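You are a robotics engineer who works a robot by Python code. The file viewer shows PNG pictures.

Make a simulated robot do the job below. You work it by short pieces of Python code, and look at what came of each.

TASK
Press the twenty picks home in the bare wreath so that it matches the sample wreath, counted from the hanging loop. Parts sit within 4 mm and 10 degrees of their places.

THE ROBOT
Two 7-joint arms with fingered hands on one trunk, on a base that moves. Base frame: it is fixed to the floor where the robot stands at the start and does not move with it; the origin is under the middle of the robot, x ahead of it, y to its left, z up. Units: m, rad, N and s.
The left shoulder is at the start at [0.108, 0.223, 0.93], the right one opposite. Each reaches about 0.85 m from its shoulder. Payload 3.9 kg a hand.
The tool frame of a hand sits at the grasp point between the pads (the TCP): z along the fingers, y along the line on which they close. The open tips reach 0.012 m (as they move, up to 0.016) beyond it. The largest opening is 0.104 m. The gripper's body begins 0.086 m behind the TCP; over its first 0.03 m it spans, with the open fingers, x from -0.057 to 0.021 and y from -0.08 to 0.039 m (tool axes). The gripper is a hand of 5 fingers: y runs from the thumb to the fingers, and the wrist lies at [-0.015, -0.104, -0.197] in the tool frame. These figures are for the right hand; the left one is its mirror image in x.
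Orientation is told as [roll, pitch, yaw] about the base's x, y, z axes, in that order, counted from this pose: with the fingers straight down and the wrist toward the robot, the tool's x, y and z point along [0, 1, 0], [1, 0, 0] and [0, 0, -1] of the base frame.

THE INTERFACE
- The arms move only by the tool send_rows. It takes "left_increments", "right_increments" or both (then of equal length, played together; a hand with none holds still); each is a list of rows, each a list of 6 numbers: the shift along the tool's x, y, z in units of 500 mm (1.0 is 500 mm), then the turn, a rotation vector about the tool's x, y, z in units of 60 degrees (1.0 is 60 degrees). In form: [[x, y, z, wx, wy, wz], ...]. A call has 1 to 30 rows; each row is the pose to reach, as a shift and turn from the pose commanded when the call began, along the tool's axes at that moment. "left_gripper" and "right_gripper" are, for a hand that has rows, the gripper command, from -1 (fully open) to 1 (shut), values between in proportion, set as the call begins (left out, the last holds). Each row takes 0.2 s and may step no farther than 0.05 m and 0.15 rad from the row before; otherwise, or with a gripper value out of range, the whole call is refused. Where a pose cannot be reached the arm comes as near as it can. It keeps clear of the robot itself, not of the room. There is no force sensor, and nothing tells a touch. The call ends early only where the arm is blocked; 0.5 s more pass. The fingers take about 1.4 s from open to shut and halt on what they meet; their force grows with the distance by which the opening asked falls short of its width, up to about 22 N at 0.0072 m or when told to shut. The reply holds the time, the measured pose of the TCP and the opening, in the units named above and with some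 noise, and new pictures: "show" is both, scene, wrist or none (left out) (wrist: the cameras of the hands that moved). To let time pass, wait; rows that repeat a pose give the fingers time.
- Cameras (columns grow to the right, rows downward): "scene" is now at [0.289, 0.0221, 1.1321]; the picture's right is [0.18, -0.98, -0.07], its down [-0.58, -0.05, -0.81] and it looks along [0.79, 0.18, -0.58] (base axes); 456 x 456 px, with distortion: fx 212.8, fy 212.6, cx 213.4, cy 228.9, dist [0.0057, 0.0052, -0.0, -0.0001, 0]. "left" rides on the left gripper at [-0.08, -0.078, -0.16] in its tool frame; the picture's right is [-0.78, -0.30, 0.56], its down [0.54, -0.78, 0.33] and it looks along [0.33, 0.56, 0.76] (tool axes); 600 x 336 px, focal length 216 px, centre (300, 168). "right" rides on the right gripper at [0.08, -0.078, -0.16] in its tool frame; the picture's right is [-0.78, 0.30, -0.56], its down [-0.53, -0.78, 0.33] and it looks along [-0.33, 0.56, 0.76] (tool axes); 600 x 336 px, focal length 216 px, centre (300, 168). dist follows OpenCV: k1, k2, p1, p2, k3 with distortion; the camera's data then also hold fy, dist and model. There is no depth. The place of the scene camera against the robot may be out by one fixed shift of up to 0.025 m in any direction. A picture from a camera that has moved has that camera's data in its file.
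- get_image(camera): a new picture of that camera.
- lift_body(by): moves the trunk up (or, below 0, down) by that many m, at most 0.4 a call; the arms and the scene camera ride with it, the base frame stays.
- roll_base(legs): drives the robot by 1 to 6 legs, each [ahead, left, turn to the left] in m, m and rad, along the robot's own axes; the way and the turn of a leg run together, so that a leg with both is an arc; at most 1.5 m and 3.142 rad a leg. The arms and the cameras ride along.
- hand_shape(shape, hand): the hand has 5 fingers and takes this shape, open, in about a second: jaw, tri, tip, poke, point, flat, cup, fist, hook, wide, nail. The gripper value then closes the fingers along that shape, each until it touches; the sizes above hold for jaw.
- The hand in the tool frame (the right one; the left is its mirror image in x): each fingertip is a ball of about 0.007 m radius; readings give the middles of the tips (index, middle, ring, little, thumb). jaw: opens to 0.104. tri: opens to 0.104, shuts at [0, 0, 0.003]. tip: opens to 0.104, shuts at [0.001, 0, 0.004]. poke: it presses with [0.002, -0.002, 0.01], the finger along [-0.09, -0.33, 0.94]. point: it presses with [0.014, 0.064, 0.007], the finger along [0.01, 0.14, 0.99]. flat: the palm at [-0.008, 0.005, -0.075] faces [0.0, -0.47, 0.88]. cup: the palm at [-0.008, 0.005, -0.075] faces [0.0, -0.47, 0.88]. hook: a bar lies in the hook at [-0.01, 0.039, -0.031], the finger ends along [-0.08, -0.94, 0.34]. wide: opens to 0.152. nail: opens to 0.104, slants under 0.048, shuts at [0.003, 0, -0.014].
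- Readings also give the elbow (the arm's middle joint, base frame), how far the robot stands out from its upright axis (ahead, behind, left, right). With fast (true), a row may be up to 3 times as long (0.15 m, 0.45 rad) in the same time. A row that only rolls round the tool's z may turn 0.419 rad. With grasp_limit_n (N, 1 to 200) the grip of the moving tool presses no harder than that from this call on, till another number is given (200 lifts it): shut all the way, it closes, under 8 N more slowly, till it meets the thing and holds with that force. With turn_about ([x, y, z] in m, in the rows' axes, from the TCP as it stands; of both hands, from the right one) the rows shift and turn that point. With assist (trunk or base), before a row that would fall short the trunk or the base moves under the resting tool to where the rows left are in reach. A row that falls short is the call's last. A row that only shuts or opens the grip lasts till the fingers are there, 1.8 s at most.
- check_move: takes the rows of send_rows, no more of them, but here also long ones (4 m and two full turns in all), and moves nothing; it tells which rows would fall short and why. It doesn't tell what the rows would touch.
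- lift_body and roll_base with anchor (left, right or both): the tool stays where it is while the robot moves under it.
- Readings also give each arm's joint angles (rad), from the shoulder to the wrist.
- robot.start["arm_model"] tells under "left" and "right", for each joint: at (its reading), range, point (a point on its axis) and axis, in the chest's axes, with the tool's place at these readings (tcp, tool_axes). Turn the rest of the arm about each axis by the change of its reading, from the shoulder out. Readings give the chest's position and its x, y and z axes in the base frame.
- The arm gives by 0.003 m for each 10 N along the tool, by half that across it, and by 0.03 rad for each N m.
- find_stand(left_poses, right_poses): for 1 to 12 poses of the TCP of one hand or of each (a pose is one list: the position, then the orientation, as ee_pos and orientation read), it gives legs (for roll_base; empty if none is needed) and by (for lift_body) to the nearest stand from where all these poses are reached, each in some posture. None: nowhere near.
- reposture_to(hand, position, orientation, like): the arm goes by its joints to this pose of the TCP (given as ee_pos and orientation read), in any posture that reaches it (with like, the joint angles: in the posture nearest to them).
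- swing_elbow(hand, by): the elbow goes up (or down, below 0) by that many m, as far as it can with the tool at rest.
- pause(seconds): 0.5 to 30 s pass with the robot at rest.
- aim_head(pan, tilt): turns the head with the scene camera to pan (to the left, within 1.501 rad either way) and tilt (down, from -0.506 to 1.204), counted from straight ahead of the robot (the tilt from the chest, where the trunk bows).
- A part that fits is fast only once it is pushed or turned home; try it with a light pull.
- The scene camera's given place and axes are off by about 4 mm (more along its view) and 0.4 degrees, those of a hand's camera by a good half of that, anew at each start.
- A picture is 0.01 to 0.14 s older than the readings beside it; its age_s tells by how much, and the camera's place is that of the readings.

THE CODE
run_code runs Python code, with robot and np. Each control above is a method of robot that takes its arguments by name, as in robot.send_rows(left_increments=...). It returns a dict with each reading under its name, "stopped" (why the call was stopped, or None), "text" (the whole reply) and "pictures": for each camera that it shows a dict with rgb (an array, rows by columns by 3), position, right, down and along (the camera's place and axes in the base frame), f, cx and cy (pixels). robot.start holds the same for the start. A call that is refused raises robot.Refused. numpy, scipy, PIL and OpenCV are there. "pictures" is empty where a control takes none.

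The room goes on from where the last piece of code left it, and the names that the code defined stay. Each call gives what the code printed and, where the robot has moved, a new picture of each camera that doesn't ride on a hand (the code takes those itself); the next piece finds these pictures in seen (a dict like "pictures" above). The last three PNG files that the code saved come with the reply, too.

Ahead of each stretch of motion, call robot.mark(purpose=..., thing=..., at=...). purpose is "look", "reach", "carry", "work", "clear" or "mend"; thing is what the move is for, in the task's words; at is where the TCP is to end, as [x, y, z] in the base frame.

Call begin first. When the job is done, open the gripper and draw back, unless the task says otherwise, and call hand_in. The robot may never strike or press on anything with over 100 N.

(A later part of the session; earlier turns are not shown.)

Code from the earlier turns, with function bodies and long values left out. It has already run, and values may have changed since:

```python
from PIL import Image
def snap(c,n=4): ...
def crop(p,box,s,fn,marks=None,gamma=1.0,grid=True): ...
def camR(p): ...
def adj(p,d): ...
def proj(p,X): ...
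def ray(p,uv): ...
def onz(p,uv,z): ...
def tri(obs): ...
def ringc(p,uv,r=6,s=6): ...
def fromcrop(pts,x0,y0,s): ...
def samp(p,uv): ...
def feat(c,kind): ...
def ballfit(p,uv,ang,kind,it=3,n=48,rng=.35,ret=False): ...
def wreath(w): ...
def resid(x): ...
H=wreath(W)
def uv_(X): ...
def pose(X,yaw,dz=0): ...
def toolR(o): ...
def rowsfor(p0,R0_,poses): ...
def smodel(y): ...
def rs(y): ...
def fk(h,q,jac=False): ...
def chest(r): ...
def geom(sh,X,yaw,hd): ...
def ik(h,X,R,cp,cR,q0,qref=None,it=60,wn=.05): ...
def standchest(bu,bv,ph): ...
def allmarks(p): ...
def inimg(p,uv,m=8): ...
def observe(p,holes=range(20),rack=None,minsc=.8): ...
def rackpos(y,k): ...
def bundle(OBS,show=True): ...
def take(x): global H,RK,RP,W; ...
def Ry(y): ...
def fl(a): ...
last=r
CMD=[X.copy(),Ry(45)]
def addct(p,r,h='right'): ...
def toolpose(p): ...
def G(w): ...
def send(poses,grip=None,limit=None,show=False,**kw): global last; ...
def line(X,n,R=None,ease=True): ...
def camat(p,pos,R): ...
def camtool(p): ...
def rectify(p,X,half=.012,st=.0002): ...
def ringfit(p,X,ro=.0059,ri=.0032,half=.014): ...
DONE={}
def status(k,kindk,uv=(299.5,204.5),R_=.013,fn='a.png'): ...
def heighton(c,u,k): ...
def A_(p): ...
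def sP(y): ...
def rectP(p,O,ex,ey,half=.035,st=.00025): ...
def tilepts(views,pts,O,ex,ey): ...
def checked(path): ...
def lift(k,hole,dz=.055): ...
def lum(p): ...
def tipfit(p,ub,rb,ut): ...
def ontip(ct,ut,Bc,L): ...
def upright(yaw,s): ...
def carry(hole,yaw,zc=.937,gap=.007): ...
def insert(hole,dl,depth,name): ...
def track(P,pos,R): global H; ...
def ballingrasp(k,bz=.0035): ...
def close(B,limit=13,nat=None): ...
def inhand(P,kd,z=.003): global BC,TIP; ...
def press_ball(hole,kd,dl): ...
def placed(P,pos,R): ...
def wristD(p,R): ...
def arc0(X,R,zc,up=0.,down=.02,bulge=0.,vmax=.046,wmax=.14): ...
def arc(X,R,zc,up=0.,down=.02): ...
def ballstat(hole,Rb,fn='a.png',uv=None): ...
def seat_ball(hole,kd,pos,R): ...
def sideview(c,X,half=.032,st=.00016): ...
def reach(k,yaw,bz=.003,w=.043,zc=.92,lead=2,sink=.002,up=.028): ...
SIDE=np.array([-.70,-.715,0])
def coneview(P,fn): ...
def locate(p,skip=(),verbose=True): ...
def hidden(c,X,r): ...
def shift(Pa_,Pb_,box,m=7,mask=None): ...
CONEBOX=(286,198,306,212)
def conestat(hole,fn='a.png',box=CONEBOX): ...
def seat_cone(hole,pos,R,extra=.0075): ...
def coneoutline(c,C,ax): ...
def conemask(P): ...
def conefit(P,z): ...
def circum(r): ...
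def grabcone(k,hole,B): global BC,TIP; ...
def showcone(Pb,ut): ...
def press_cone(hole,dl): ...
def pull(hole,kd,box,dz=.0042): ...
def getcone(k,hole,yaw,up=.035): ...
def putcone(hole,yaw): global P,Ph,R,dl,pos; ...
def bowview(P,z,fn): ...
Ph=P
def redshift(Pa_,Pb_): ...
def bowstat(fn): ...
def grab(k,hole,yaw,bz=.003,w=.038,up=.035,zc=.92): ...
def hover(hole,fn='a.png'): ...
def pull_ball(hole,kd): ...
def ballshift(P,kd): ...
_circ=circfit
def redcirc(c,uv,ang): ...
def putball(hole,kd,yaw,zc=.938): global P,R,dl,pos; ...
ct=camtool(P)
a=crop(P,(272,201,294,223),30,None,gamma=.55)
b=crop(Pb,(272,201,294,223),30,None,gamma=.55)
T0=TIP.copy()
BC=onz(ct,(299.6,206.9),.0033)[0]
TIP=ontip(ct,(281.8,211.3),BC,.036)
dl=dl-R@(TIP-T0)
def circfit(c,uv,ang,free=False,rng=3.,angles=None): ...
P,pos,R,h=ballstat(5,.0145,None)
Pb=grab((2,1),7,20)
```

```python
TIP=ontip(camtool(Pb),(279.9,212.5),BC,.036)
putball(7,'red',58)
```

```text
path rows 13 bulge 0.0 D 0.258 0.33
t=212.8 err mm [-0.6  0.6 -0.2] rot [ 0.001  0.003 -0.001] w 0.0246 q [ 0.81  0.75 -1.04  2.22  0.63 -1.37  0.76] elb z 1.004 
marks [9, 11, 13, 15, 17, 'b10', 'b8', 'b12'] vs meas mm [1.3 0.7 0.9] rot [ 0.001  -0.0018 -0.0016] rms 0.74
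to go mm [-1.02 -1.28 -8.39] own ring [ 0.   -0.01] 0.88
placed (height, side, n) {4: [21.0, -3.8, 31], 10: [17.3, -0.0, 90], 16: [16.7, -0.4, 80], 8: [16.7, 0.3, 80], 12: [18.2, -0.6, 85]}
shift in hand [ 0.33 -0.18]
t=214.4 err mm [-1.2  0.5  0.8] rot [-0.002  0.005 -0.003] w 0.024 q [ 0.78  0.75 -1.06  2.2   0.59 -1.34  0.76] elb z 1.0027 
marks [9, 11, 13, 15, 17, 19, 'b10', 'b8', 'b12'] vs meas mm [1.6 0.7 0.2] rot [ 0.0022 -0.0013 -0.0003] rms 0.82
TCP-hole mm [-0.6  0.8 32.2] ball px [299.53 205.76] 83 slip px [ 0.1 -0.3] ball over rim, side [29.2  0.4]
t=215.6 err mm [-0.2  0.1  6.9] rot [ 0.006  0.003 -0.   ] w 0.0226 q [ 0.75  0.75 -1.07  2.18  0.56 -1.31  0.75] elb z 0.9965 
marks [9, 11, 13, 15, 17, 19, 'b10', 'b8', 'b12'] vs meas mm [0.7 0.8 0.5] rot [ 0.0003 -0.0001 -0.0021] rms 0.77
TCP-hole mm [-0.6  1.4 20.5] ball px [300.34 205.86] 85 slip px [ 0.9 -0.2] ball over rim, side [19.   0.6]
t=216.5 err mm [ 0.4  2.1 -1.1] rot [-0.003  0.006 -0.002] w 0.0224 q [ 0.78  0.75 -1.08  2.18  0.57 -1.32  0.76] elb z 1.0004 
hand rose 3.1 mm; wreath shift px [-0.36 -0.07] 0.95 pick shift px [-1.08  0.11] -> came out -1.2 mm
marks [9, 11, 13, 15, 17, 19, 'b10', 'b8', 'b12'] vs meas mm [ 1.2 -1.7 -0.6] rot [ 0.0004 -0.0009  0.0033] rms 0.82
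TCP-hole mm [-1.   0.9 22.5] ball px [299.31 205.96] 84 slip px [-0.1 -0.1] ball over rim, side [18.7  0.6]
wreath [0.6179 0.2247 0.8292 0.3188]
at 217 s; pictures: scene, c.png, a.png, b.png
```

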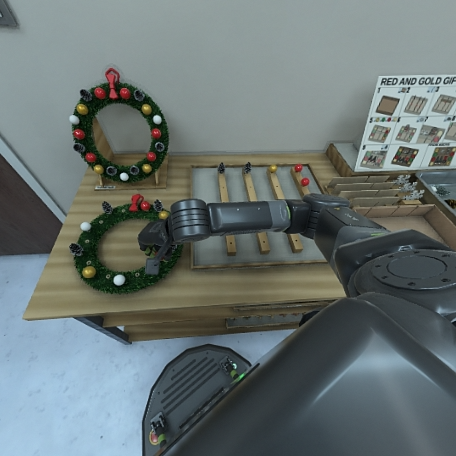

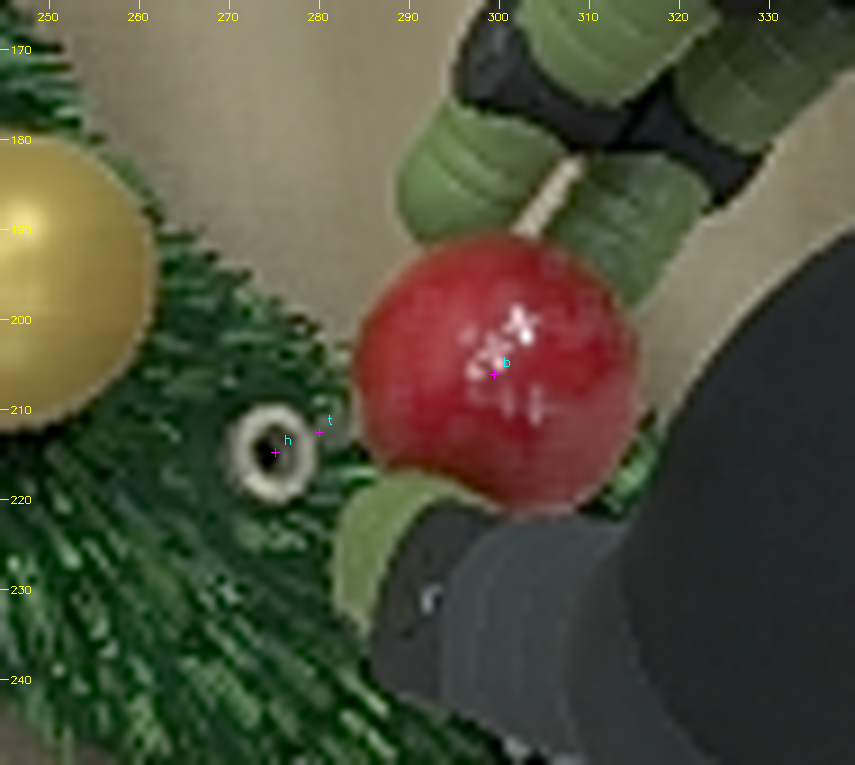

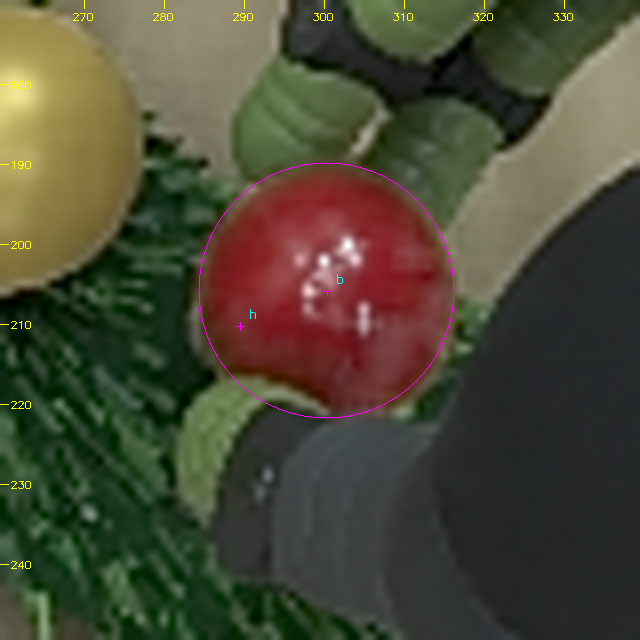

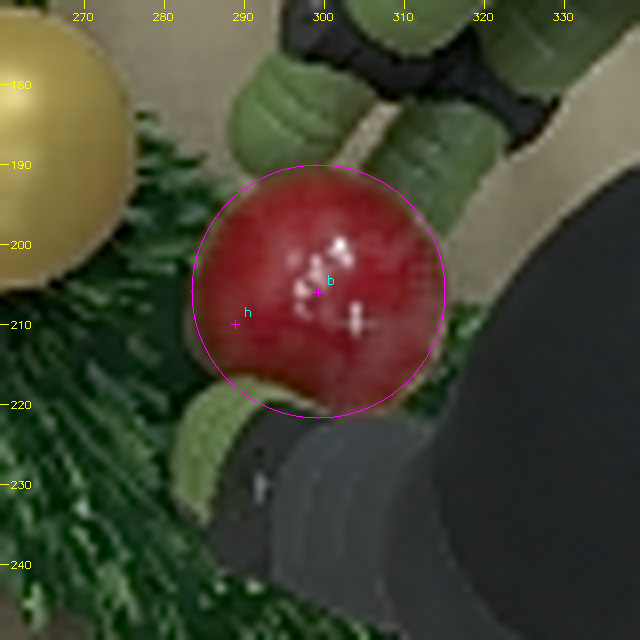

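```python
def getcone(k,hole,yaw,up=.035):
    reach(k,yaw,bz=.003,up=up,w=.04)
    Pc2=snap('right',4); zt=(last['right_ee_pos'][2]+toolpose(Pc2)[0][2]+CMD[0][2])/3-.853
    B,im=conefit(Pc2,zt); Image.fromarray(im).save('a.png')
    assert np.abs(B[:2]).max()<.0045
    return grabcone(k,hole,B)
Pb=getcone((0,4),9,30)
```

```text
path rows 14 bulge 0.0 D 0.312 0.557
t=220.6 err mm [ 0.4 -1.1 -0.7] rot [-0.002  0.003  0.   ] w 0.0414 q [ 0.93  0.91 -0.78  1.13  1.07 -0.95  0.09] elb z 1.0556 
cone in tool mm [0.3 1.  2.6] 0.94
t=221.9 err mm [ 0.1 -0.4 -1.1] rot [-0.002  0.003  0.   ] w 0.0197 q [ 0.94  0.9  -0.78  1.13  1.06 -0.96  0.09] elb z 1.0522 
[[0.0098, 0.014, 0.0047], [-0.0088, 0.0186, 0.0044], [-0.0002, -0.0211, 0.003]]
t=223.2 err mm [0.3 0.1 0.6] rot [-0.002  0.003  0.   ] w 0.0179 q [ 1.03  0.95 -0.8   1.19  1.09 -1.06  0.12] elb z 1.0813 
circumcentre [-4.1095 -0.5504] BC [-1.9 -0.3  2.4] tip [-0.7 -0.8 41.2] 0.96 lean [ 1.7 -0.7]
at 223 s; pictures: scene, a.png, b.png
```

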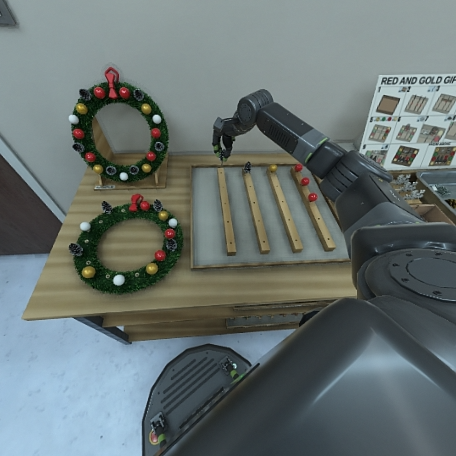

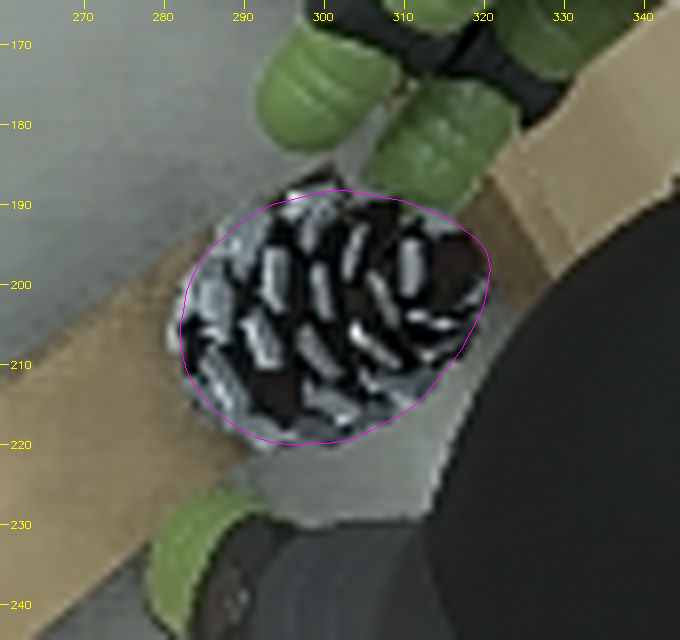

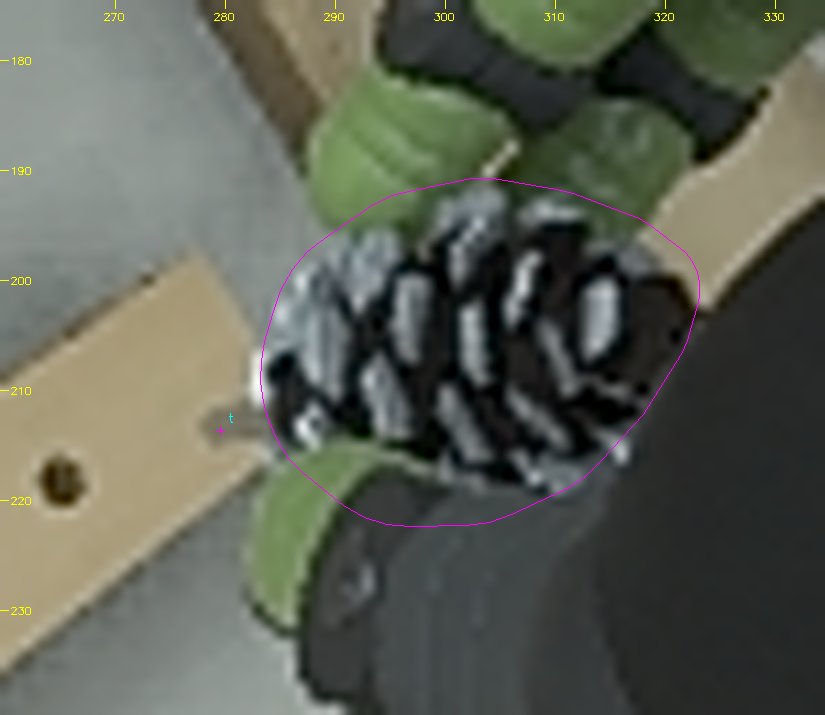

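```python
BC=BC+.0011*SIDE
def putcone(hole,yaw):
    global Ph,P,pos,R,dl
    P,pos,R,dl=carry(hole,yaw,zc=.942,gap=.008); placed(P,pos,R); Ph=P; sh,sc=shift(Pb,Ph,CONEBOX); print('shift in hand',sh.round(2),round(sc,2))
    assert np.linalg.norm(dl[:2])<.005 and np.linalg.norm(sh)<1.3
    Image.open('a.png').save('c.png')
    press_cone(hole,dl)
putcone(9,32)
```

```text
path rows 15 bulge 0.0 D 0.332 0.541
t=227.2 err mm [ 0.5 -1.  -1.2] rot [-0.004  0.008 -0.001] w 0.018 q [ 0.99  0.38 -1.31  2.11  0.42 -1.83  1.36] elb z 0.9974 
marks [11, 13, 15, 17, 19, 'b10', 'b16', 'b12'] vs meas mm [0.3 0.4 1.3] rot [ 0.0015 -0.0024  0.0011] rms 0.43
to go mm [-1.09  0.75 -8.2 ] own ring [-0.04  0.08] 0.9
placed (height, side, n) {10: [16.9, -0.1, 90], 16: [17.2, -0.4, 89], 8: [18.0, -0.6, 47], 12: [18.5, -0.1, 90]}
shift in hand [-0.08 -0.16] 0.92
t=228.7 err mm [-1.  -1.5  0.7] rot [-0.002 -0.003 -0.   ] w 0.0181 q [ 0.97  0.38 -1.33  2.09  0.37 -1.8   1.37] elb z 0.9928 
marks [11, 13, 15, 17, 19, 'b10', 'b16', 'b12'] vs meas mm [0.5 1.2 0.9] rot [ 0.0008 -0.      0.0012] rms 0.39
TCP-hole mm [-2.5  2.7 34.1] slip px [ 0.3 -0.4] 0.92 depth by hand 7.0 by picture 7.8 side 0.3
t=229.9 err mm [-1. -1.  7.] rot [ 0.005 -0.004 -0.001] w 0.0177 q [ 0.95  0.38 -1.35  2.07  0.35 -1.78  1.37] elb z 0.9924 
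marks [11, 15, 17, 19, 'b10', 'b16', 'b12'] vs meas mm [1.2 1.3 0.6] rot [ 0.0011 -0.0012  0.0012] rms 0.48
TCP-hole mm [-2.5  3.8 23.2] slip px [ 1.8 -0.5] 0.86 depth by hand 17.9 by picture 16.5 side 1.1
t=230.8 err mm [-0.7  0.1  0.2] rot [-0.002 -0.003 -0.001] w 0.0176 q [ 0.97  0.38 -1.35  2.08  0.36 -1.79  1.38] elb z 0.9943 
hand rose 4.4 mm; wreath shift px [-1.27 -0.89] 0.93 pick shift px [-1.31  0.42] -> came out -0.9 mm
marks [11, 15, 17, 19, 'b10', 'b16', 'b12'] vs meas mm [ 2.5 -0.6  0.1] rot [ 0.0005 -0.0016  0.0061] rms 0.72
TCP-hole mm [-3.1  2.4 26.5] slip px [0.4 0.1] 0.9 depth by hand 14.6 by picture 16.2 side -0.4
wreath [0.6158 0.2247 0.8292 0.3128]
at 231 s; pictures: scene, c.png, a.png, b.png
```

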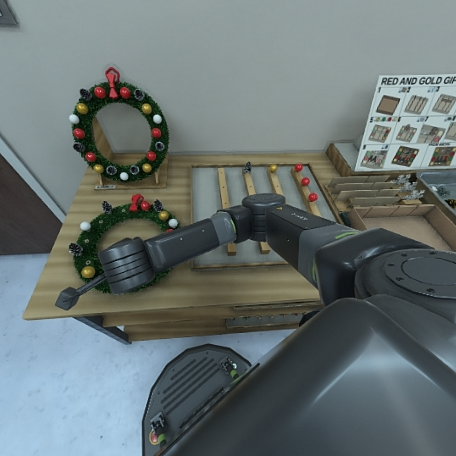

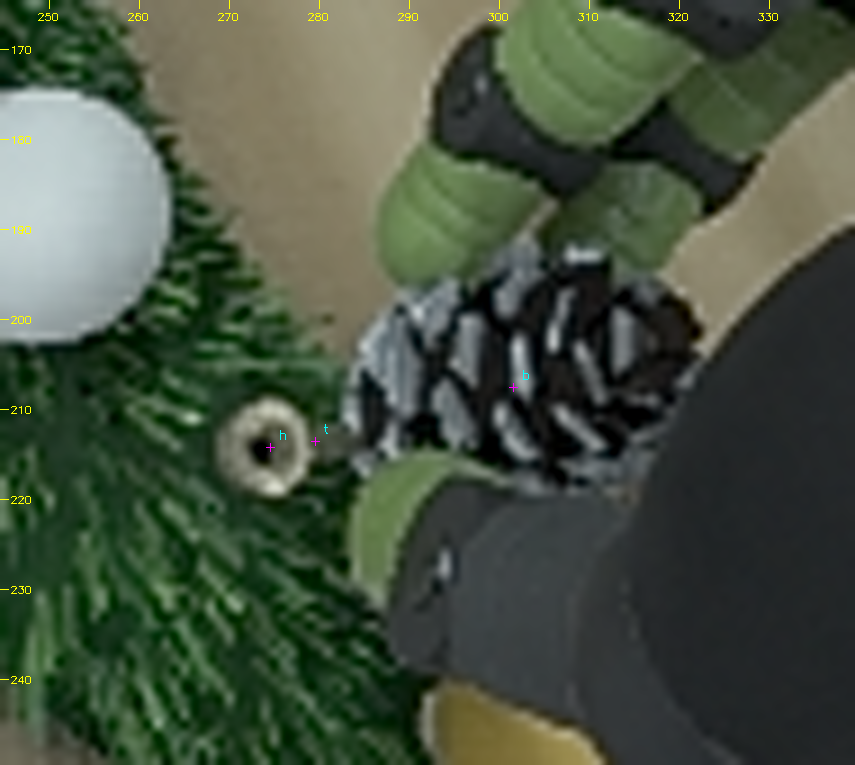

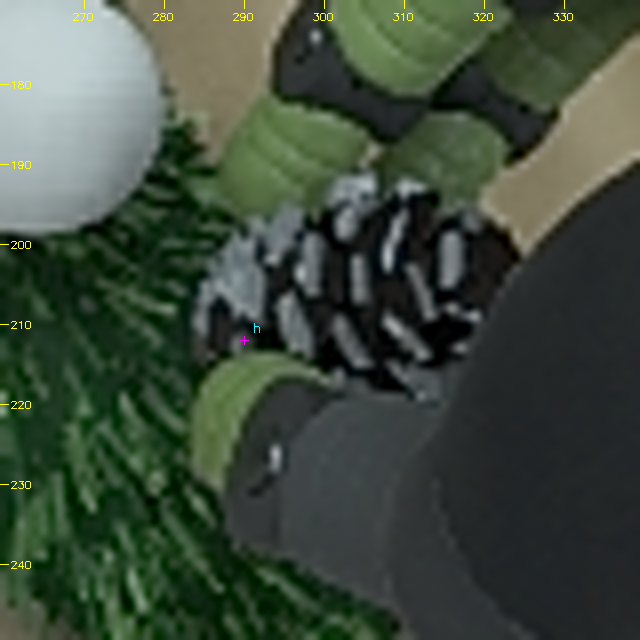

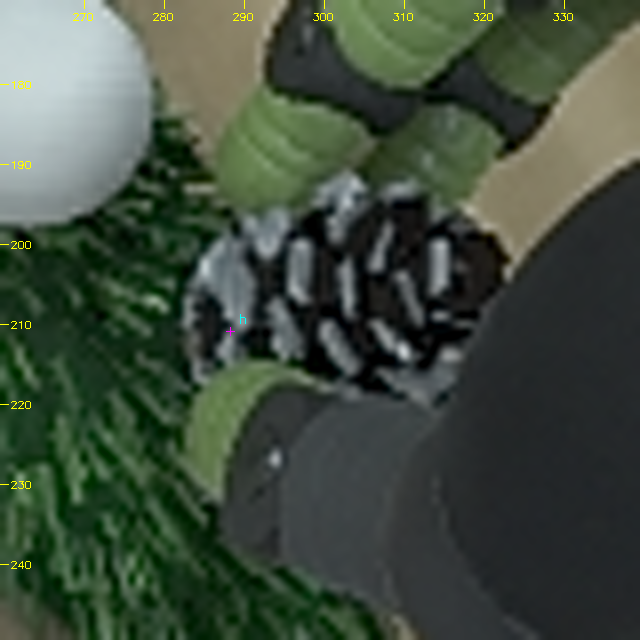

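```python
Pb=getcone((1,4),11,22)
```

```text
path rows 17 bulge 0.0 D 0.322 0.55
t=235.9 err mm [-0.4  0.5  0.5] rot [ 0.001 -0.     0.003] w 0.0413 q [ 0.91  1.13 -0.91  1.18  1.21 -0.84  0.16] elb z 1.091 
cone in tool mm [-1.   1.3  3.2] 0.94
t=236.9 err mm [ 0.  -0.9 -0.3] rot [ 0.001 -0.     0.003] w 0.0215 q [ 0.92  1.13 -0.91  1.18  1.22 -0.84  0.16] elb z 1.0897 
[[0.0083, 0.0157, 0.0042], [-0.0093, 0.0178, 0.0043], [-0.0002, -0.0209, 0.0029]]
t=238.3 err mm [-1.5  0.5  0.5] rot [ 0.001 -0.     0.003] w 0.0189 q [ 0.99  1.17 -0.88  1.24  1.22 -0.96  0.17] elb z 1.1026 
circumcentre [-3.776  -0.5074] BC [-1.7 -0.3  2.9] tip [-0.6 -1.2 41.7] 0.81 lean [ 1.6 -1.3]
at 238 s; pictures: scene, a.png, b.png
```

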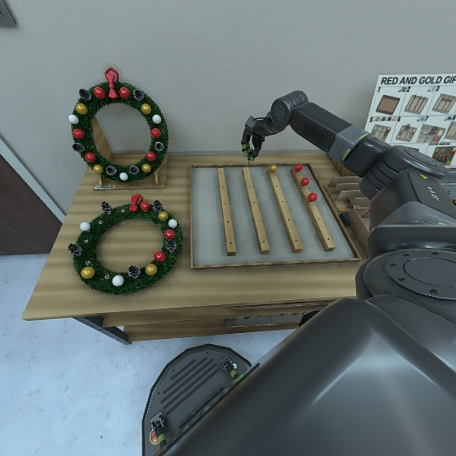

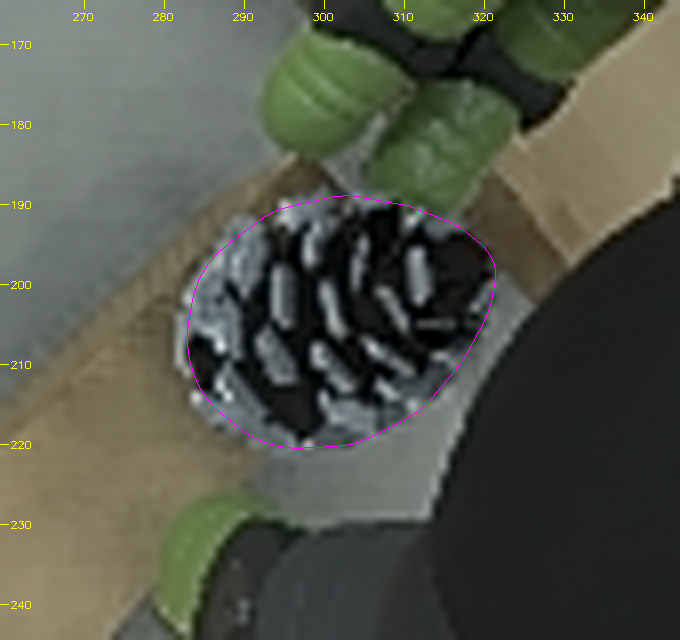

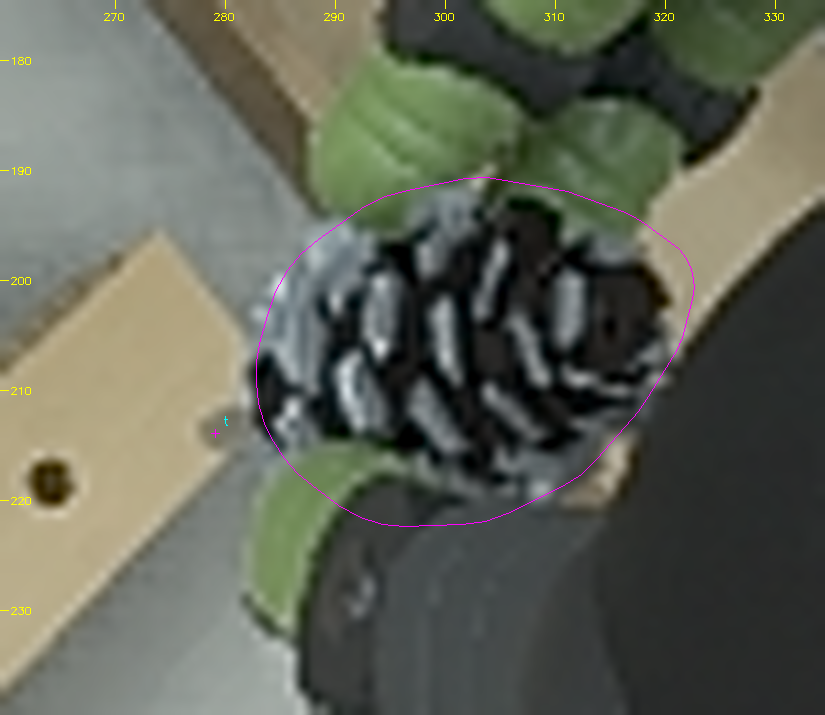

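```python
ct=camtool(Pb); TIP=onz(ct,(279.4,213.5),.0422)[0]; BC=np.array([-.0013,-.0014,.0034]); print(TIP)
def canreach(hole,yaw,zc=.942):
    Rg=upright(yaw,TIP-BC); X=H[hole]+[0,0,.008]-Rg@TIP; path=arc(X,Rg,zc,down=.025)+[(X-[0,0,.033],Rg)]
    t=robot.check_move(right_increments=rowsfor(*CMD,path))['text']; print(yaw,t.split('\n')[0][:220]); return t.startswith('every')
ok={y:canreach(11,y) for y in(-5,3,10,17)}
```

```text
[-0.001  -0.0004  0.0422]
path rows 17 bulge 0.0 D 0.372 0.533
-5 every row is in reach
path rows 17 bulge 0.0 D 0.369 0.533
3 every row is in reach
path rows 17 bulge 0.0 D 0.366 0.533
10 every row is in reach
path rows 17 bulge 0.0 D 0.363 0.533
17 every row is in reach
at 238 s; pictures: scene
```

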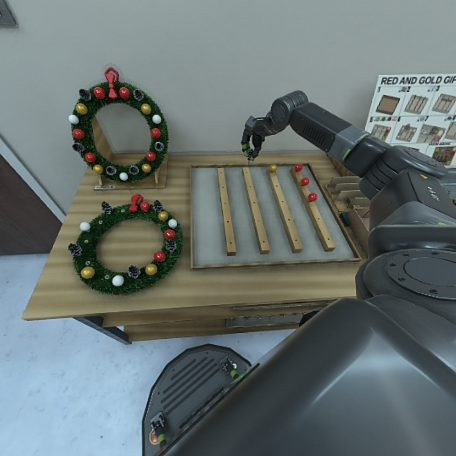

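```python
putcone(11,8)
```

```text
path rows 17 bulge 0.0 D 0.367 0.533
t=242.4 err mm [-3.6 -1.6  3.2] rot [-0.    -0.001 -0.001] w 0.0191 q [ 1.44  0.1  -1.7   1.74  0.84 -1.76  2.05] elb z 1.1205 
marks [13, 17, 19, 'b16', 'b8', 'b12'] vs meas mm [0.6 0.2 0.4] rot [ 0.0012  0.0004 -0.0007] rms 0.52
to go mm [  2.55   0.8  -11.57] own ring [0.02 0.07] 0.83
placed (height, side, n) {10: [17.4, -0.9, 55], 16: [17.2, -0.4, 90], 8: [18.9, 0.6, 81], 12: [16.9, -0.0, 84], 1: [18.5, -0.2, 42], 7: [19.3, 0.4, 45]}
shift in hand [ 0.05 -0.35] 0.93
t=243.7 err mm [-1.8  1.3  1.7] rot [-0.     0.003  0.   ] w 0.0193 q [ 1.41  0.1  -1.72  1.71  0.8  -1.72  2.04] elb z 1.109 
marks [13, 17, 19, 'b16', 'b8', 'b12'] vs meas mm [-0.8 -0.9  1. ] rot [ 0.0005 -0.0005  0.0023] rms 0.49
TCP-hole mm [ 1.2  2.9 33.5] slip px [ 0.4 -0.2] 0.9 depth by hand 8.6 by picture 8.0 side 1.2
t=245.0 err mm [-1.7  1.4  7.9] rot [ 0.005 -0.001 -0.003] w 0.0179 q [ 1.39  0.09 -1.73  1.7   0.78 -1.71  2.04] elb z 1.1012 
marks [13, 17, 19, 'b16', 'b8', 'b12'] vs meas mm [-1.9 -0.3  3.9] rot [-0.0092  0.0063  0.0026] rms 2.27
TCP-hole mm [-0.5  3.6 28.1] slip px [1.3 1.3] 0.8 depth by hand 14.0 by picture 15.2 side -0.3
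Traceback (most recent call last):
  File "code94", line 1, in <module>
    putcone(11,8)
    ~~~~~~~^^^^^^
  File "code91", line 7, in putcone
    press_cone(hole,dl)
    ~~~~~~~~~~^^^^^^^^^
  File "code62", line 6, in press_cone
    if dp<15.7: raise RuntimeError('not home')
                ^^^^^^^^^^^^^^^^^^^^^^^^^^^^^^
RuntimeError: not home
at 245 s; pictures: scene, c.png, a.png
```

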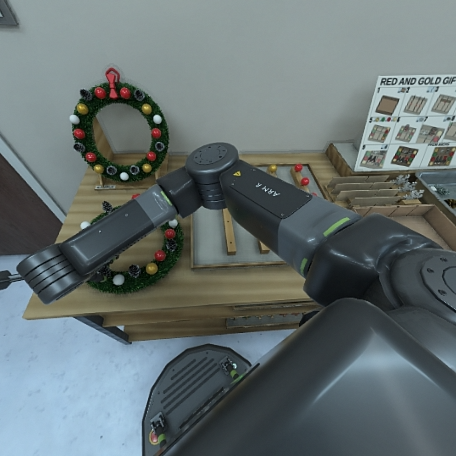

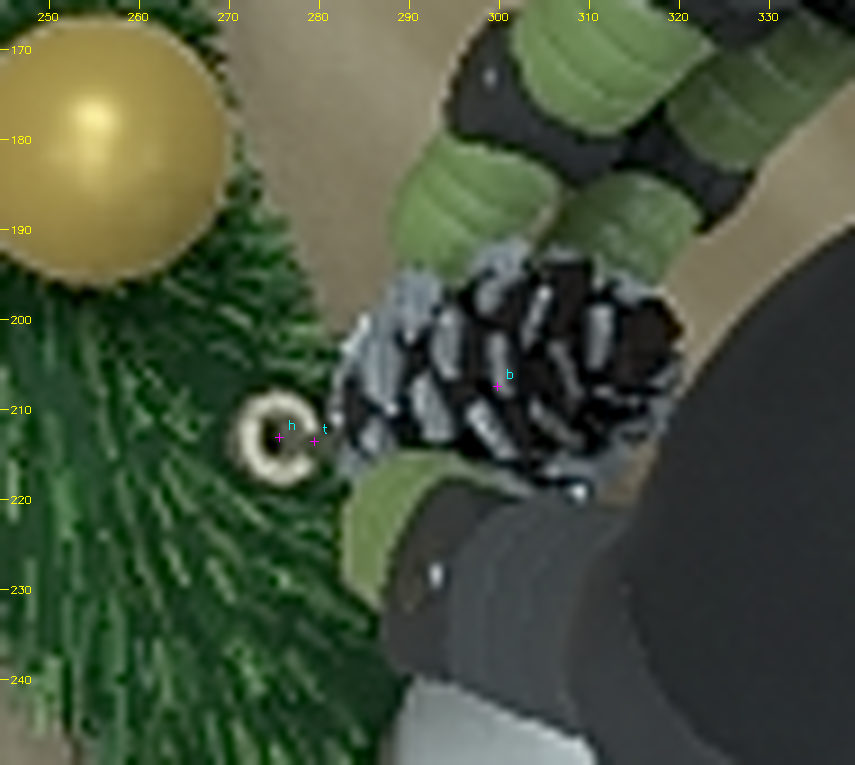

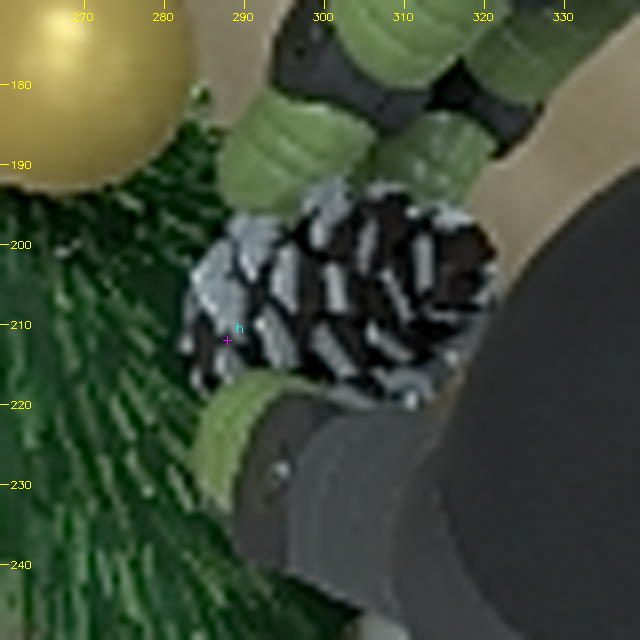

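```python
P=snap('right',4)
for sk in([11],[11,13],[11,8],[11,8,13]):
    pos,R,ob=locate(P,skip=sk); c=camat(P,pos,R); sh,sc=shift(Ph,P,CONEBOX); u=proj(camtool(P),BC)[0]+sh
    print(sk,((pos-H[11])*1000).round(1),np.linalg.norm(TIP-BC)*1000-heighton(c,u,11)[0],{k:(v[1]-proj(c,v[0])[0]).round(1).tolist() for k,v in ob.items()})
pos,R,ob=locate(P,skip=[11]); crop(P,(200,40,420,336),4,'a.png',[(*v[1],k) for k,v in ob.items()],gamma=.7)
```

```text
marks [13, 17, 19, 'b16', 'b12'] vs meas mm [-0.1 -0.2  0.4] rot [ 0.0001 -0.0006  0.0028] rms 0.53
[11] [ 1.4  3.8 24.6] 16.44161935046941 {13: [0.1, -0.0], 17: [-0.1, -0.0], 19: [0.0, 0.0], 16: [0.3, 0.3], 12: [-0.4, 0.2]}
marks [17, 19, 'b16', 'b8', 'b12'] vs meas mm [-2.  -0.8  3.8] rot [-0.0071  0.0053  0.0044] rms 2.59
[11, 13] [-0.6  3.2 28. ] 15.29113257890215 {17: [-0.1, -0.1], 19: [0.3, 0.1], 16: [0.1, 0.0], 8: [-2.8, -1.2], 12: [0.0, 1.0]}
marks [13, 17, 19, 'b16', 'b12'] vs meas mm [-0.1 -0.2  0.4] rot [ 0.0001 -0.0006  0.0028] rms 0.53
[11, 8] [ 1.4  3.8 24.6] 16.44161935046941 {13: [0.1, -0.0], 17: [-0.1, -0.0], 19: [0.0, 0.0], 16: [0.3, 0.3], 12: [-0.4, 0.2]}
marks [17, 19, 'b16', 'b12'] vs meas mm [ 0.3 -0.1  0.3] rot [ 0.     -0.0002  0.0028] rms 0.44
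[11, 8, 13] [ 1.7  3.8 24.5] 16.097265969716297 {17: [-0.0, -0.0], 19: [0.0, 0.0], 16: [0.3, 0.3], 12: [-0.1, -0.0]}
marks [13, 17, 19, 'b16', 'b12'] vs meas mm [-0.1 -0.2  0.4] rot [ 0.0001 -0.0006  0.0028] rms 0.53
at 245 s; pictures: a.png
```

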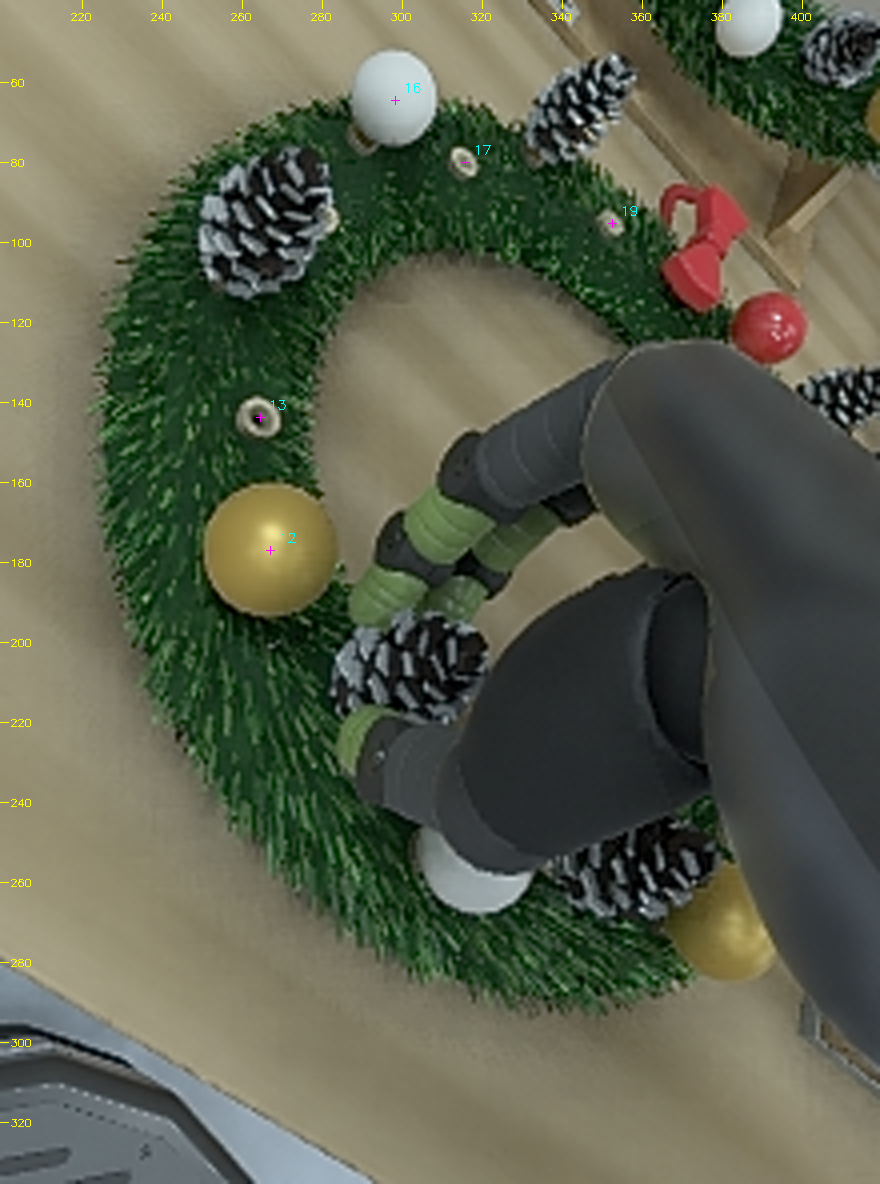

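```python
_loc=locate
def locate(p,skip=(),verbose=True):
    skip=list(skip)
    for i in range(3):
        pos,R,ob=_loc(p,skip,False); c=camat(p,pos,R)
        e={k:np.linalg.norm(v[1]-proj(c,v[0])[0]) for k,v in ob.items()}
        if not e or max(e.values())<1.1: break
        skip.append(max(e,key=e.get))
    if verbose: print('marks',{(k if k not in DONE else f'b{k}'):round(float(v),1) for k,v in e.items()},'vs meas mm',((pos-np.array(last['right_ee_pos']))*1000).round(1))
    return pos,R,ob
out,Pq=pull(11,'cone',CONEBOX); P,pos,R,dp=conestat(11,'c.png'); track(P,pos,R)
assert out<1.8
DONE[11]='cone'
Pb=grab((3,2),13,10)
```

```text
t=245.9 err mm [-2.1  1.5 -2.1] rot [-0.002 -0.    -0.001] w 0.0185 q [ 1.41  0.08 -1.74  1.7   0.8  -1.72  2.05] elb z 1.1054 
hand rose 2.1 mm; wreath shift px [-1.03 -2.  ] 0.84 pick shift px [-1.15 -1.4 ] -> came out -0.6 mm
marks {13: 0.1, 17: 0.1, 19: 0.1, 'b16': 0.3, 'b12': 0.8} vs meas mm [ 1.7 -3.6  1.4]
TCP-hole mm [-0.5  2.2 27.7] slip px [-0.1 -0.1] 0.94 depth by hand 14.5 by picture 16.3 side -0.1
wreath [0.6146 0.2271 0.8292 0.3016]
path rows 20 bulge 0.0 D 0.267 0.452
t=251.8 err mm [ 0.1 -0.   1.5] rot [ 0.001  0.002 -0.004] w 0.0387 q [ 1.47  1.87 -1.87  1.7   1.32 -0.52  0.36] elb z 1.1802 
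ball in tool mm [0.8 0.6 4. ] 88 apparent R 14.54
t=252.8 err mm [-0.2  0.2  1.8] rot [ 0.001  0.002 -0.004] w 0.0246 q [ 1.47  1.86 -1.87  1.69  1.32 -0.51  0.37] elb z 1.1818 
[[0.0086, 0.0182, 0.0043], [-0.0096, 0.0195, 0.0038], [-0.0003, -0.0211, 0.003]]
t=254.3 err mm [-0.7 -1.1 -0.6] rot [ 0.001  0.002 -0.004] w 0.0234 q [ 1.51  1.93 -1.73  1.75  1.38 -0.69  0.29] elb z 1.1828 
ball [ 0.6 -0.1  2.8] 86 tip [ 1.5 -0.9 38.7] 0.67 lean deg [ 1.3 -1.2] [[0.0086, 0.0182, 0.0043], [-0.0083, 0.0192, 0.0043], [0.0003, -0.0197, 0.0031]]
at 254 s; pictures: scene, c.png, a.png, b.png
```

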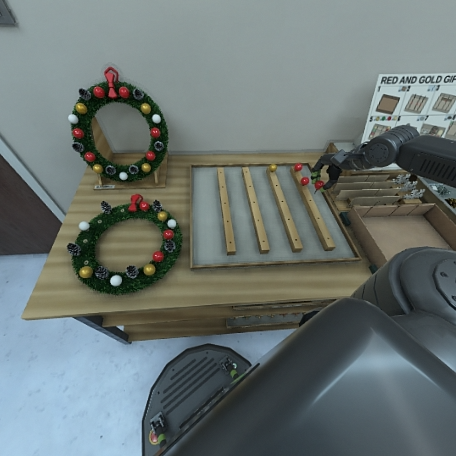

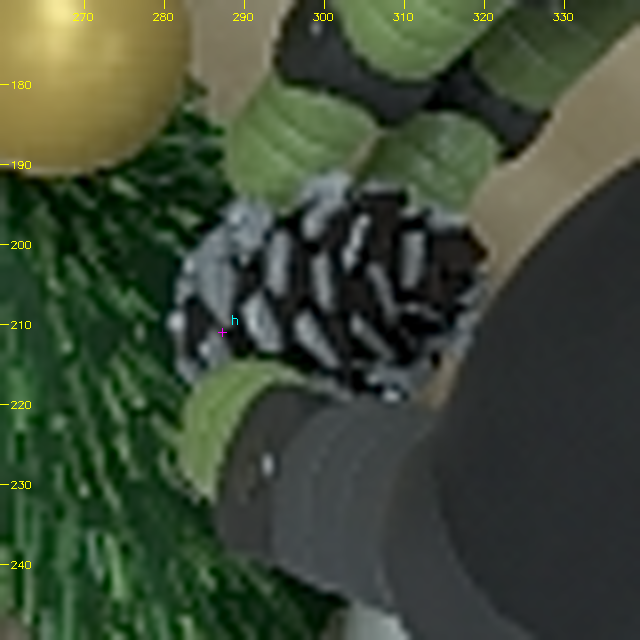

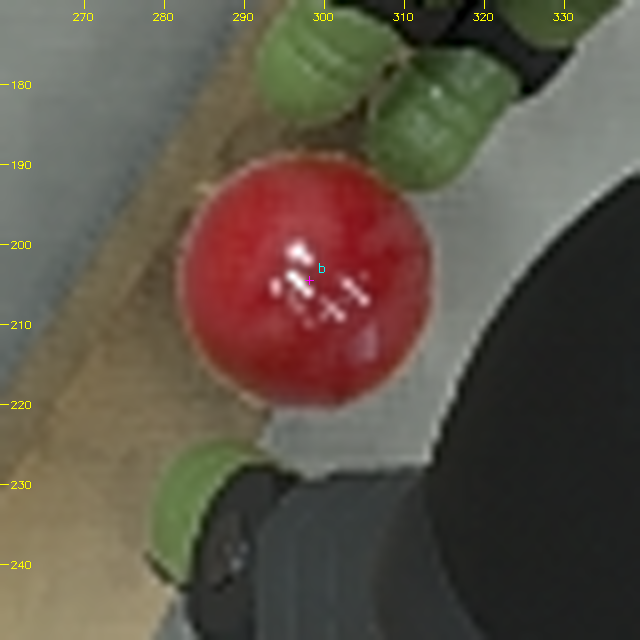

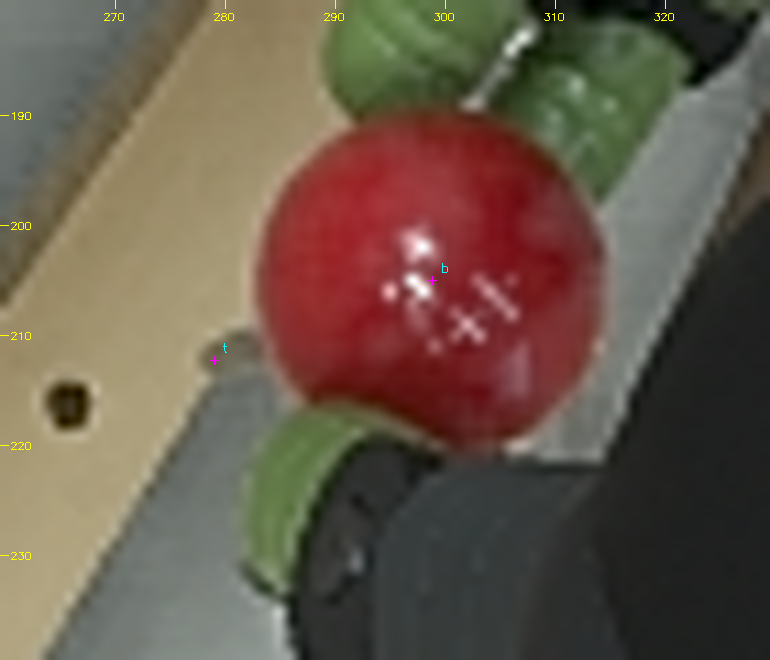

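```python
inhand(Pb,'red',.0035); TIP=ontip(camtool(Pb),(279.3,212.0),BC,.036)
assert canreach(13,118)
putball(13,'red',118,zc=.94)
```

```text
ball [0.3 0.2 3.5] 87 tip [ 1.2 -0.6 39.5] 0.66 lean deg [ 1.4 -1.2] [[0.0086, 0.0182, 0.0043], [-0.0083, 0.0192, 0.0043], [0.0003, -0.0197, 0.0031]]
path rows 20 bulge 0.0 D 0.334 0.537
118 every row is in reach
path rows 20 bulge 0.0 D 0.334 0.537
t=259.4 err mm [ 0.4 -3.  -0.5] rot [-0.001  0.002 -0.003] w 0.022 q [ 1.4   0.26 -1.57  1.28  1.75 -0.89 -0.64] elb z 1.108 
marks {17: 0.0, 'b10': 0.2, 'b16': 0.2, 'b12': 0.7} vs meas mm [-1.   3.3 -0. ]
to go mm [ 0.66  0.05 -7.49] own ring [ 0.12 -0.07] 0.88
placed (height, side, n) {10: [18.8, -0.2, 88], 16: [17.0, -0.2, 79], 12: [17.7, -0.6, 77]}
shift in hand [-0.1  -0.58]
t=260.9 err mm [-0.2 -2.5  1.6] rot [ 0.     0.003 -0.004] w 0.0225 q [ 1.37  0.25 -1.57  1.26  1.74 -0.88 -0.66] elb z 1.1029 
marks {17: 0.1, 'b10': 0.3, 'b16': 0.2, 'b12': 0.7} vs meas mm [-0.3  3.   0.2]
TCP-hole mm [ 0.5  0.5 33.8] ball px [299.16 204.55] 84 slip px [ 0.4 -0.4] ball over rim, side [31.8  0.1]
t=262.0 err mm [-0.1 -1.1  5.9] rot [ 0.     0.003 -0.002] w 0.0215 q [ 1.34  0.24 -1.57  1.23  1.74 -0.87 -0.68] elb z 1.0887 
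marks {'b10': 0.2, 'b16': 0.1, 'b12': 1.0} vs meas mm [-0.8  1.2  1. ]
TCP-hole mm [ 0.2  0.1 21.3] ball px [299.26 204.23] 82 slip px [ 0.5 -0.8] ball over rim, side [18.9  0.7]
t=262.9 err mm [ 1.3 -0.3 -0.9] rot [-0.002  0.001 -0.001] w 0.0218 q [ 1.35  0.24 -1.57  1.24  1.73 -0.87 -0.67] elb z 1.0937 
hand rose 3.3 mm; wreath shift px [-0.06  0.77] 0.85 pick shift px [-1.09  0.54] -> came out -1.4 mm
marks {'b10': 0.2, 'b16': 0.2, 'b12': 0.5} vs meas mm [-1.5  1.6 -1. ]
TCP-hole mm [-0.7  0.5 22.1] ball px [298.11 204.69] 83 slip px [-0.7 -0.3] ball over rim, side [18.5  1.5]
wreath [0.6149 0.2263 0.8292 0.2985]
at 263 s; pictures: scene, c.png, a.png, b.png
```

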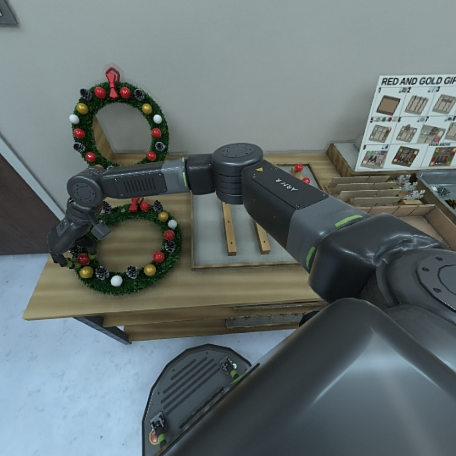

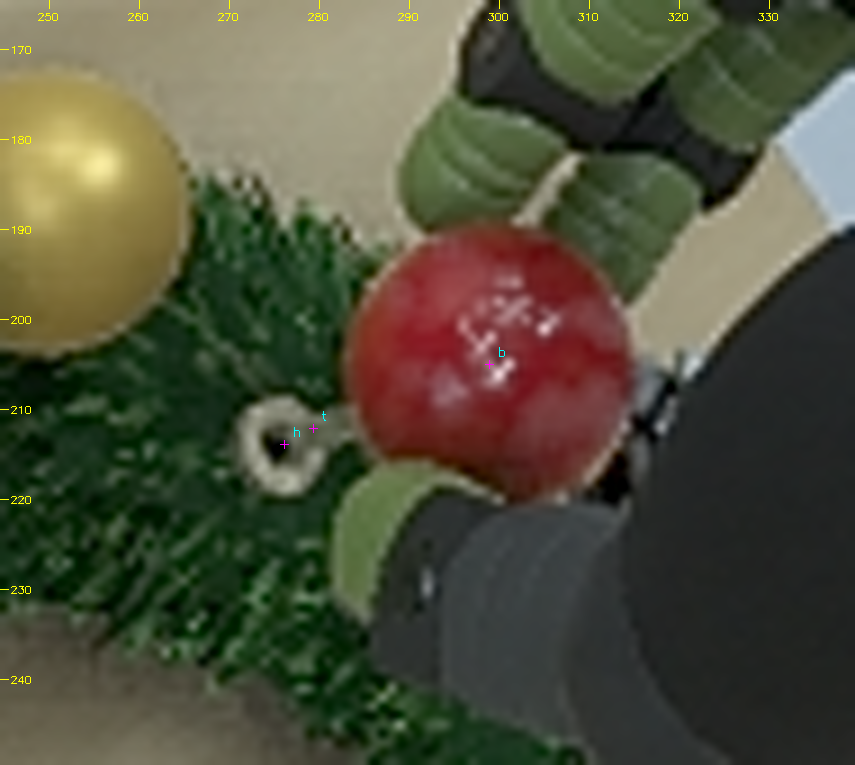

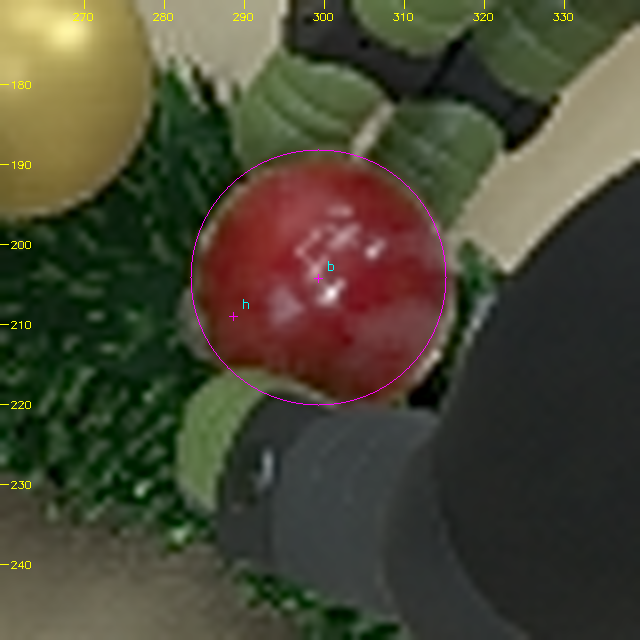

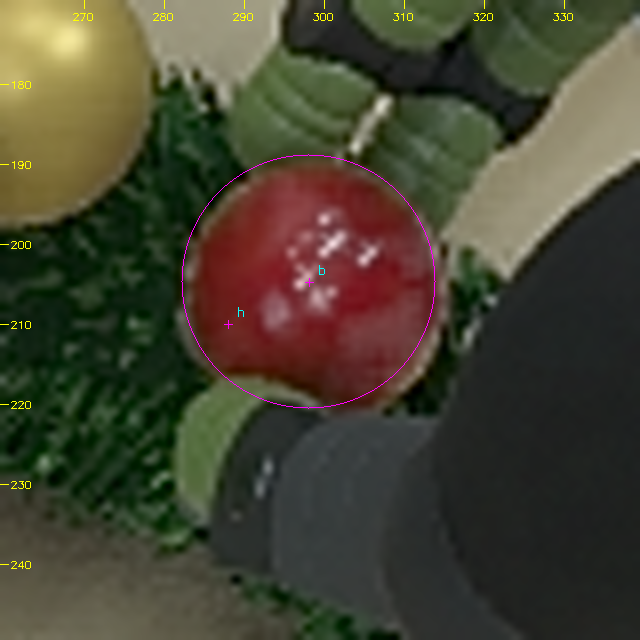

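```python
Pb=grab((3,3),15,15)
```

```text
path rows 21 bulge 0.0 D 0.38 0.535
t=268.7 err mm [ 1.7  1.  -0.7] rot [ 0.002 -0.003  0.002] w 0.0381 q [ 1.38  1.63 -1.79  1.33  1.76 -0.5  -0.09] elb z 1.1735 
ball in tool mm [ 0.5 -0.1  2.9] 88 apparent R 14.52
t=270.2 err mm [ 1.3 -0.5 -0.7] rot [ 0.002 -0.002  0.002] w 0.0228 q [ 1.38  1.63 -1.79  1.33  1.76 -0.5  -0.09] elb z 1.172 
[[0.0091, 0.0168, 0.0037], [-0.0089, 0.0179, 0.0049], [0.0006, -0.0202, 0.0029]]
t=271.5 err mm [-0.3  1.8  1.9] rot [ 0.002 -0.002  0.002] w 0.0216 q [ 1.44  1.69 -1.65  1.39  1.66 -0.68 -0.04] elb z 1.1801 
ball [ 0.2 -0.8  2.9] 85 tip [ 0.3 -0.7 38.9] 0.54 lean deg [0.1 0.2] [[0.0091, 0.0168, 0.0037], [-0.0082, 0.018, 0.0043], [0.0006, -0.0202, 0.0029]]
at 272 s; pictures: scene, a.png, b.png
```

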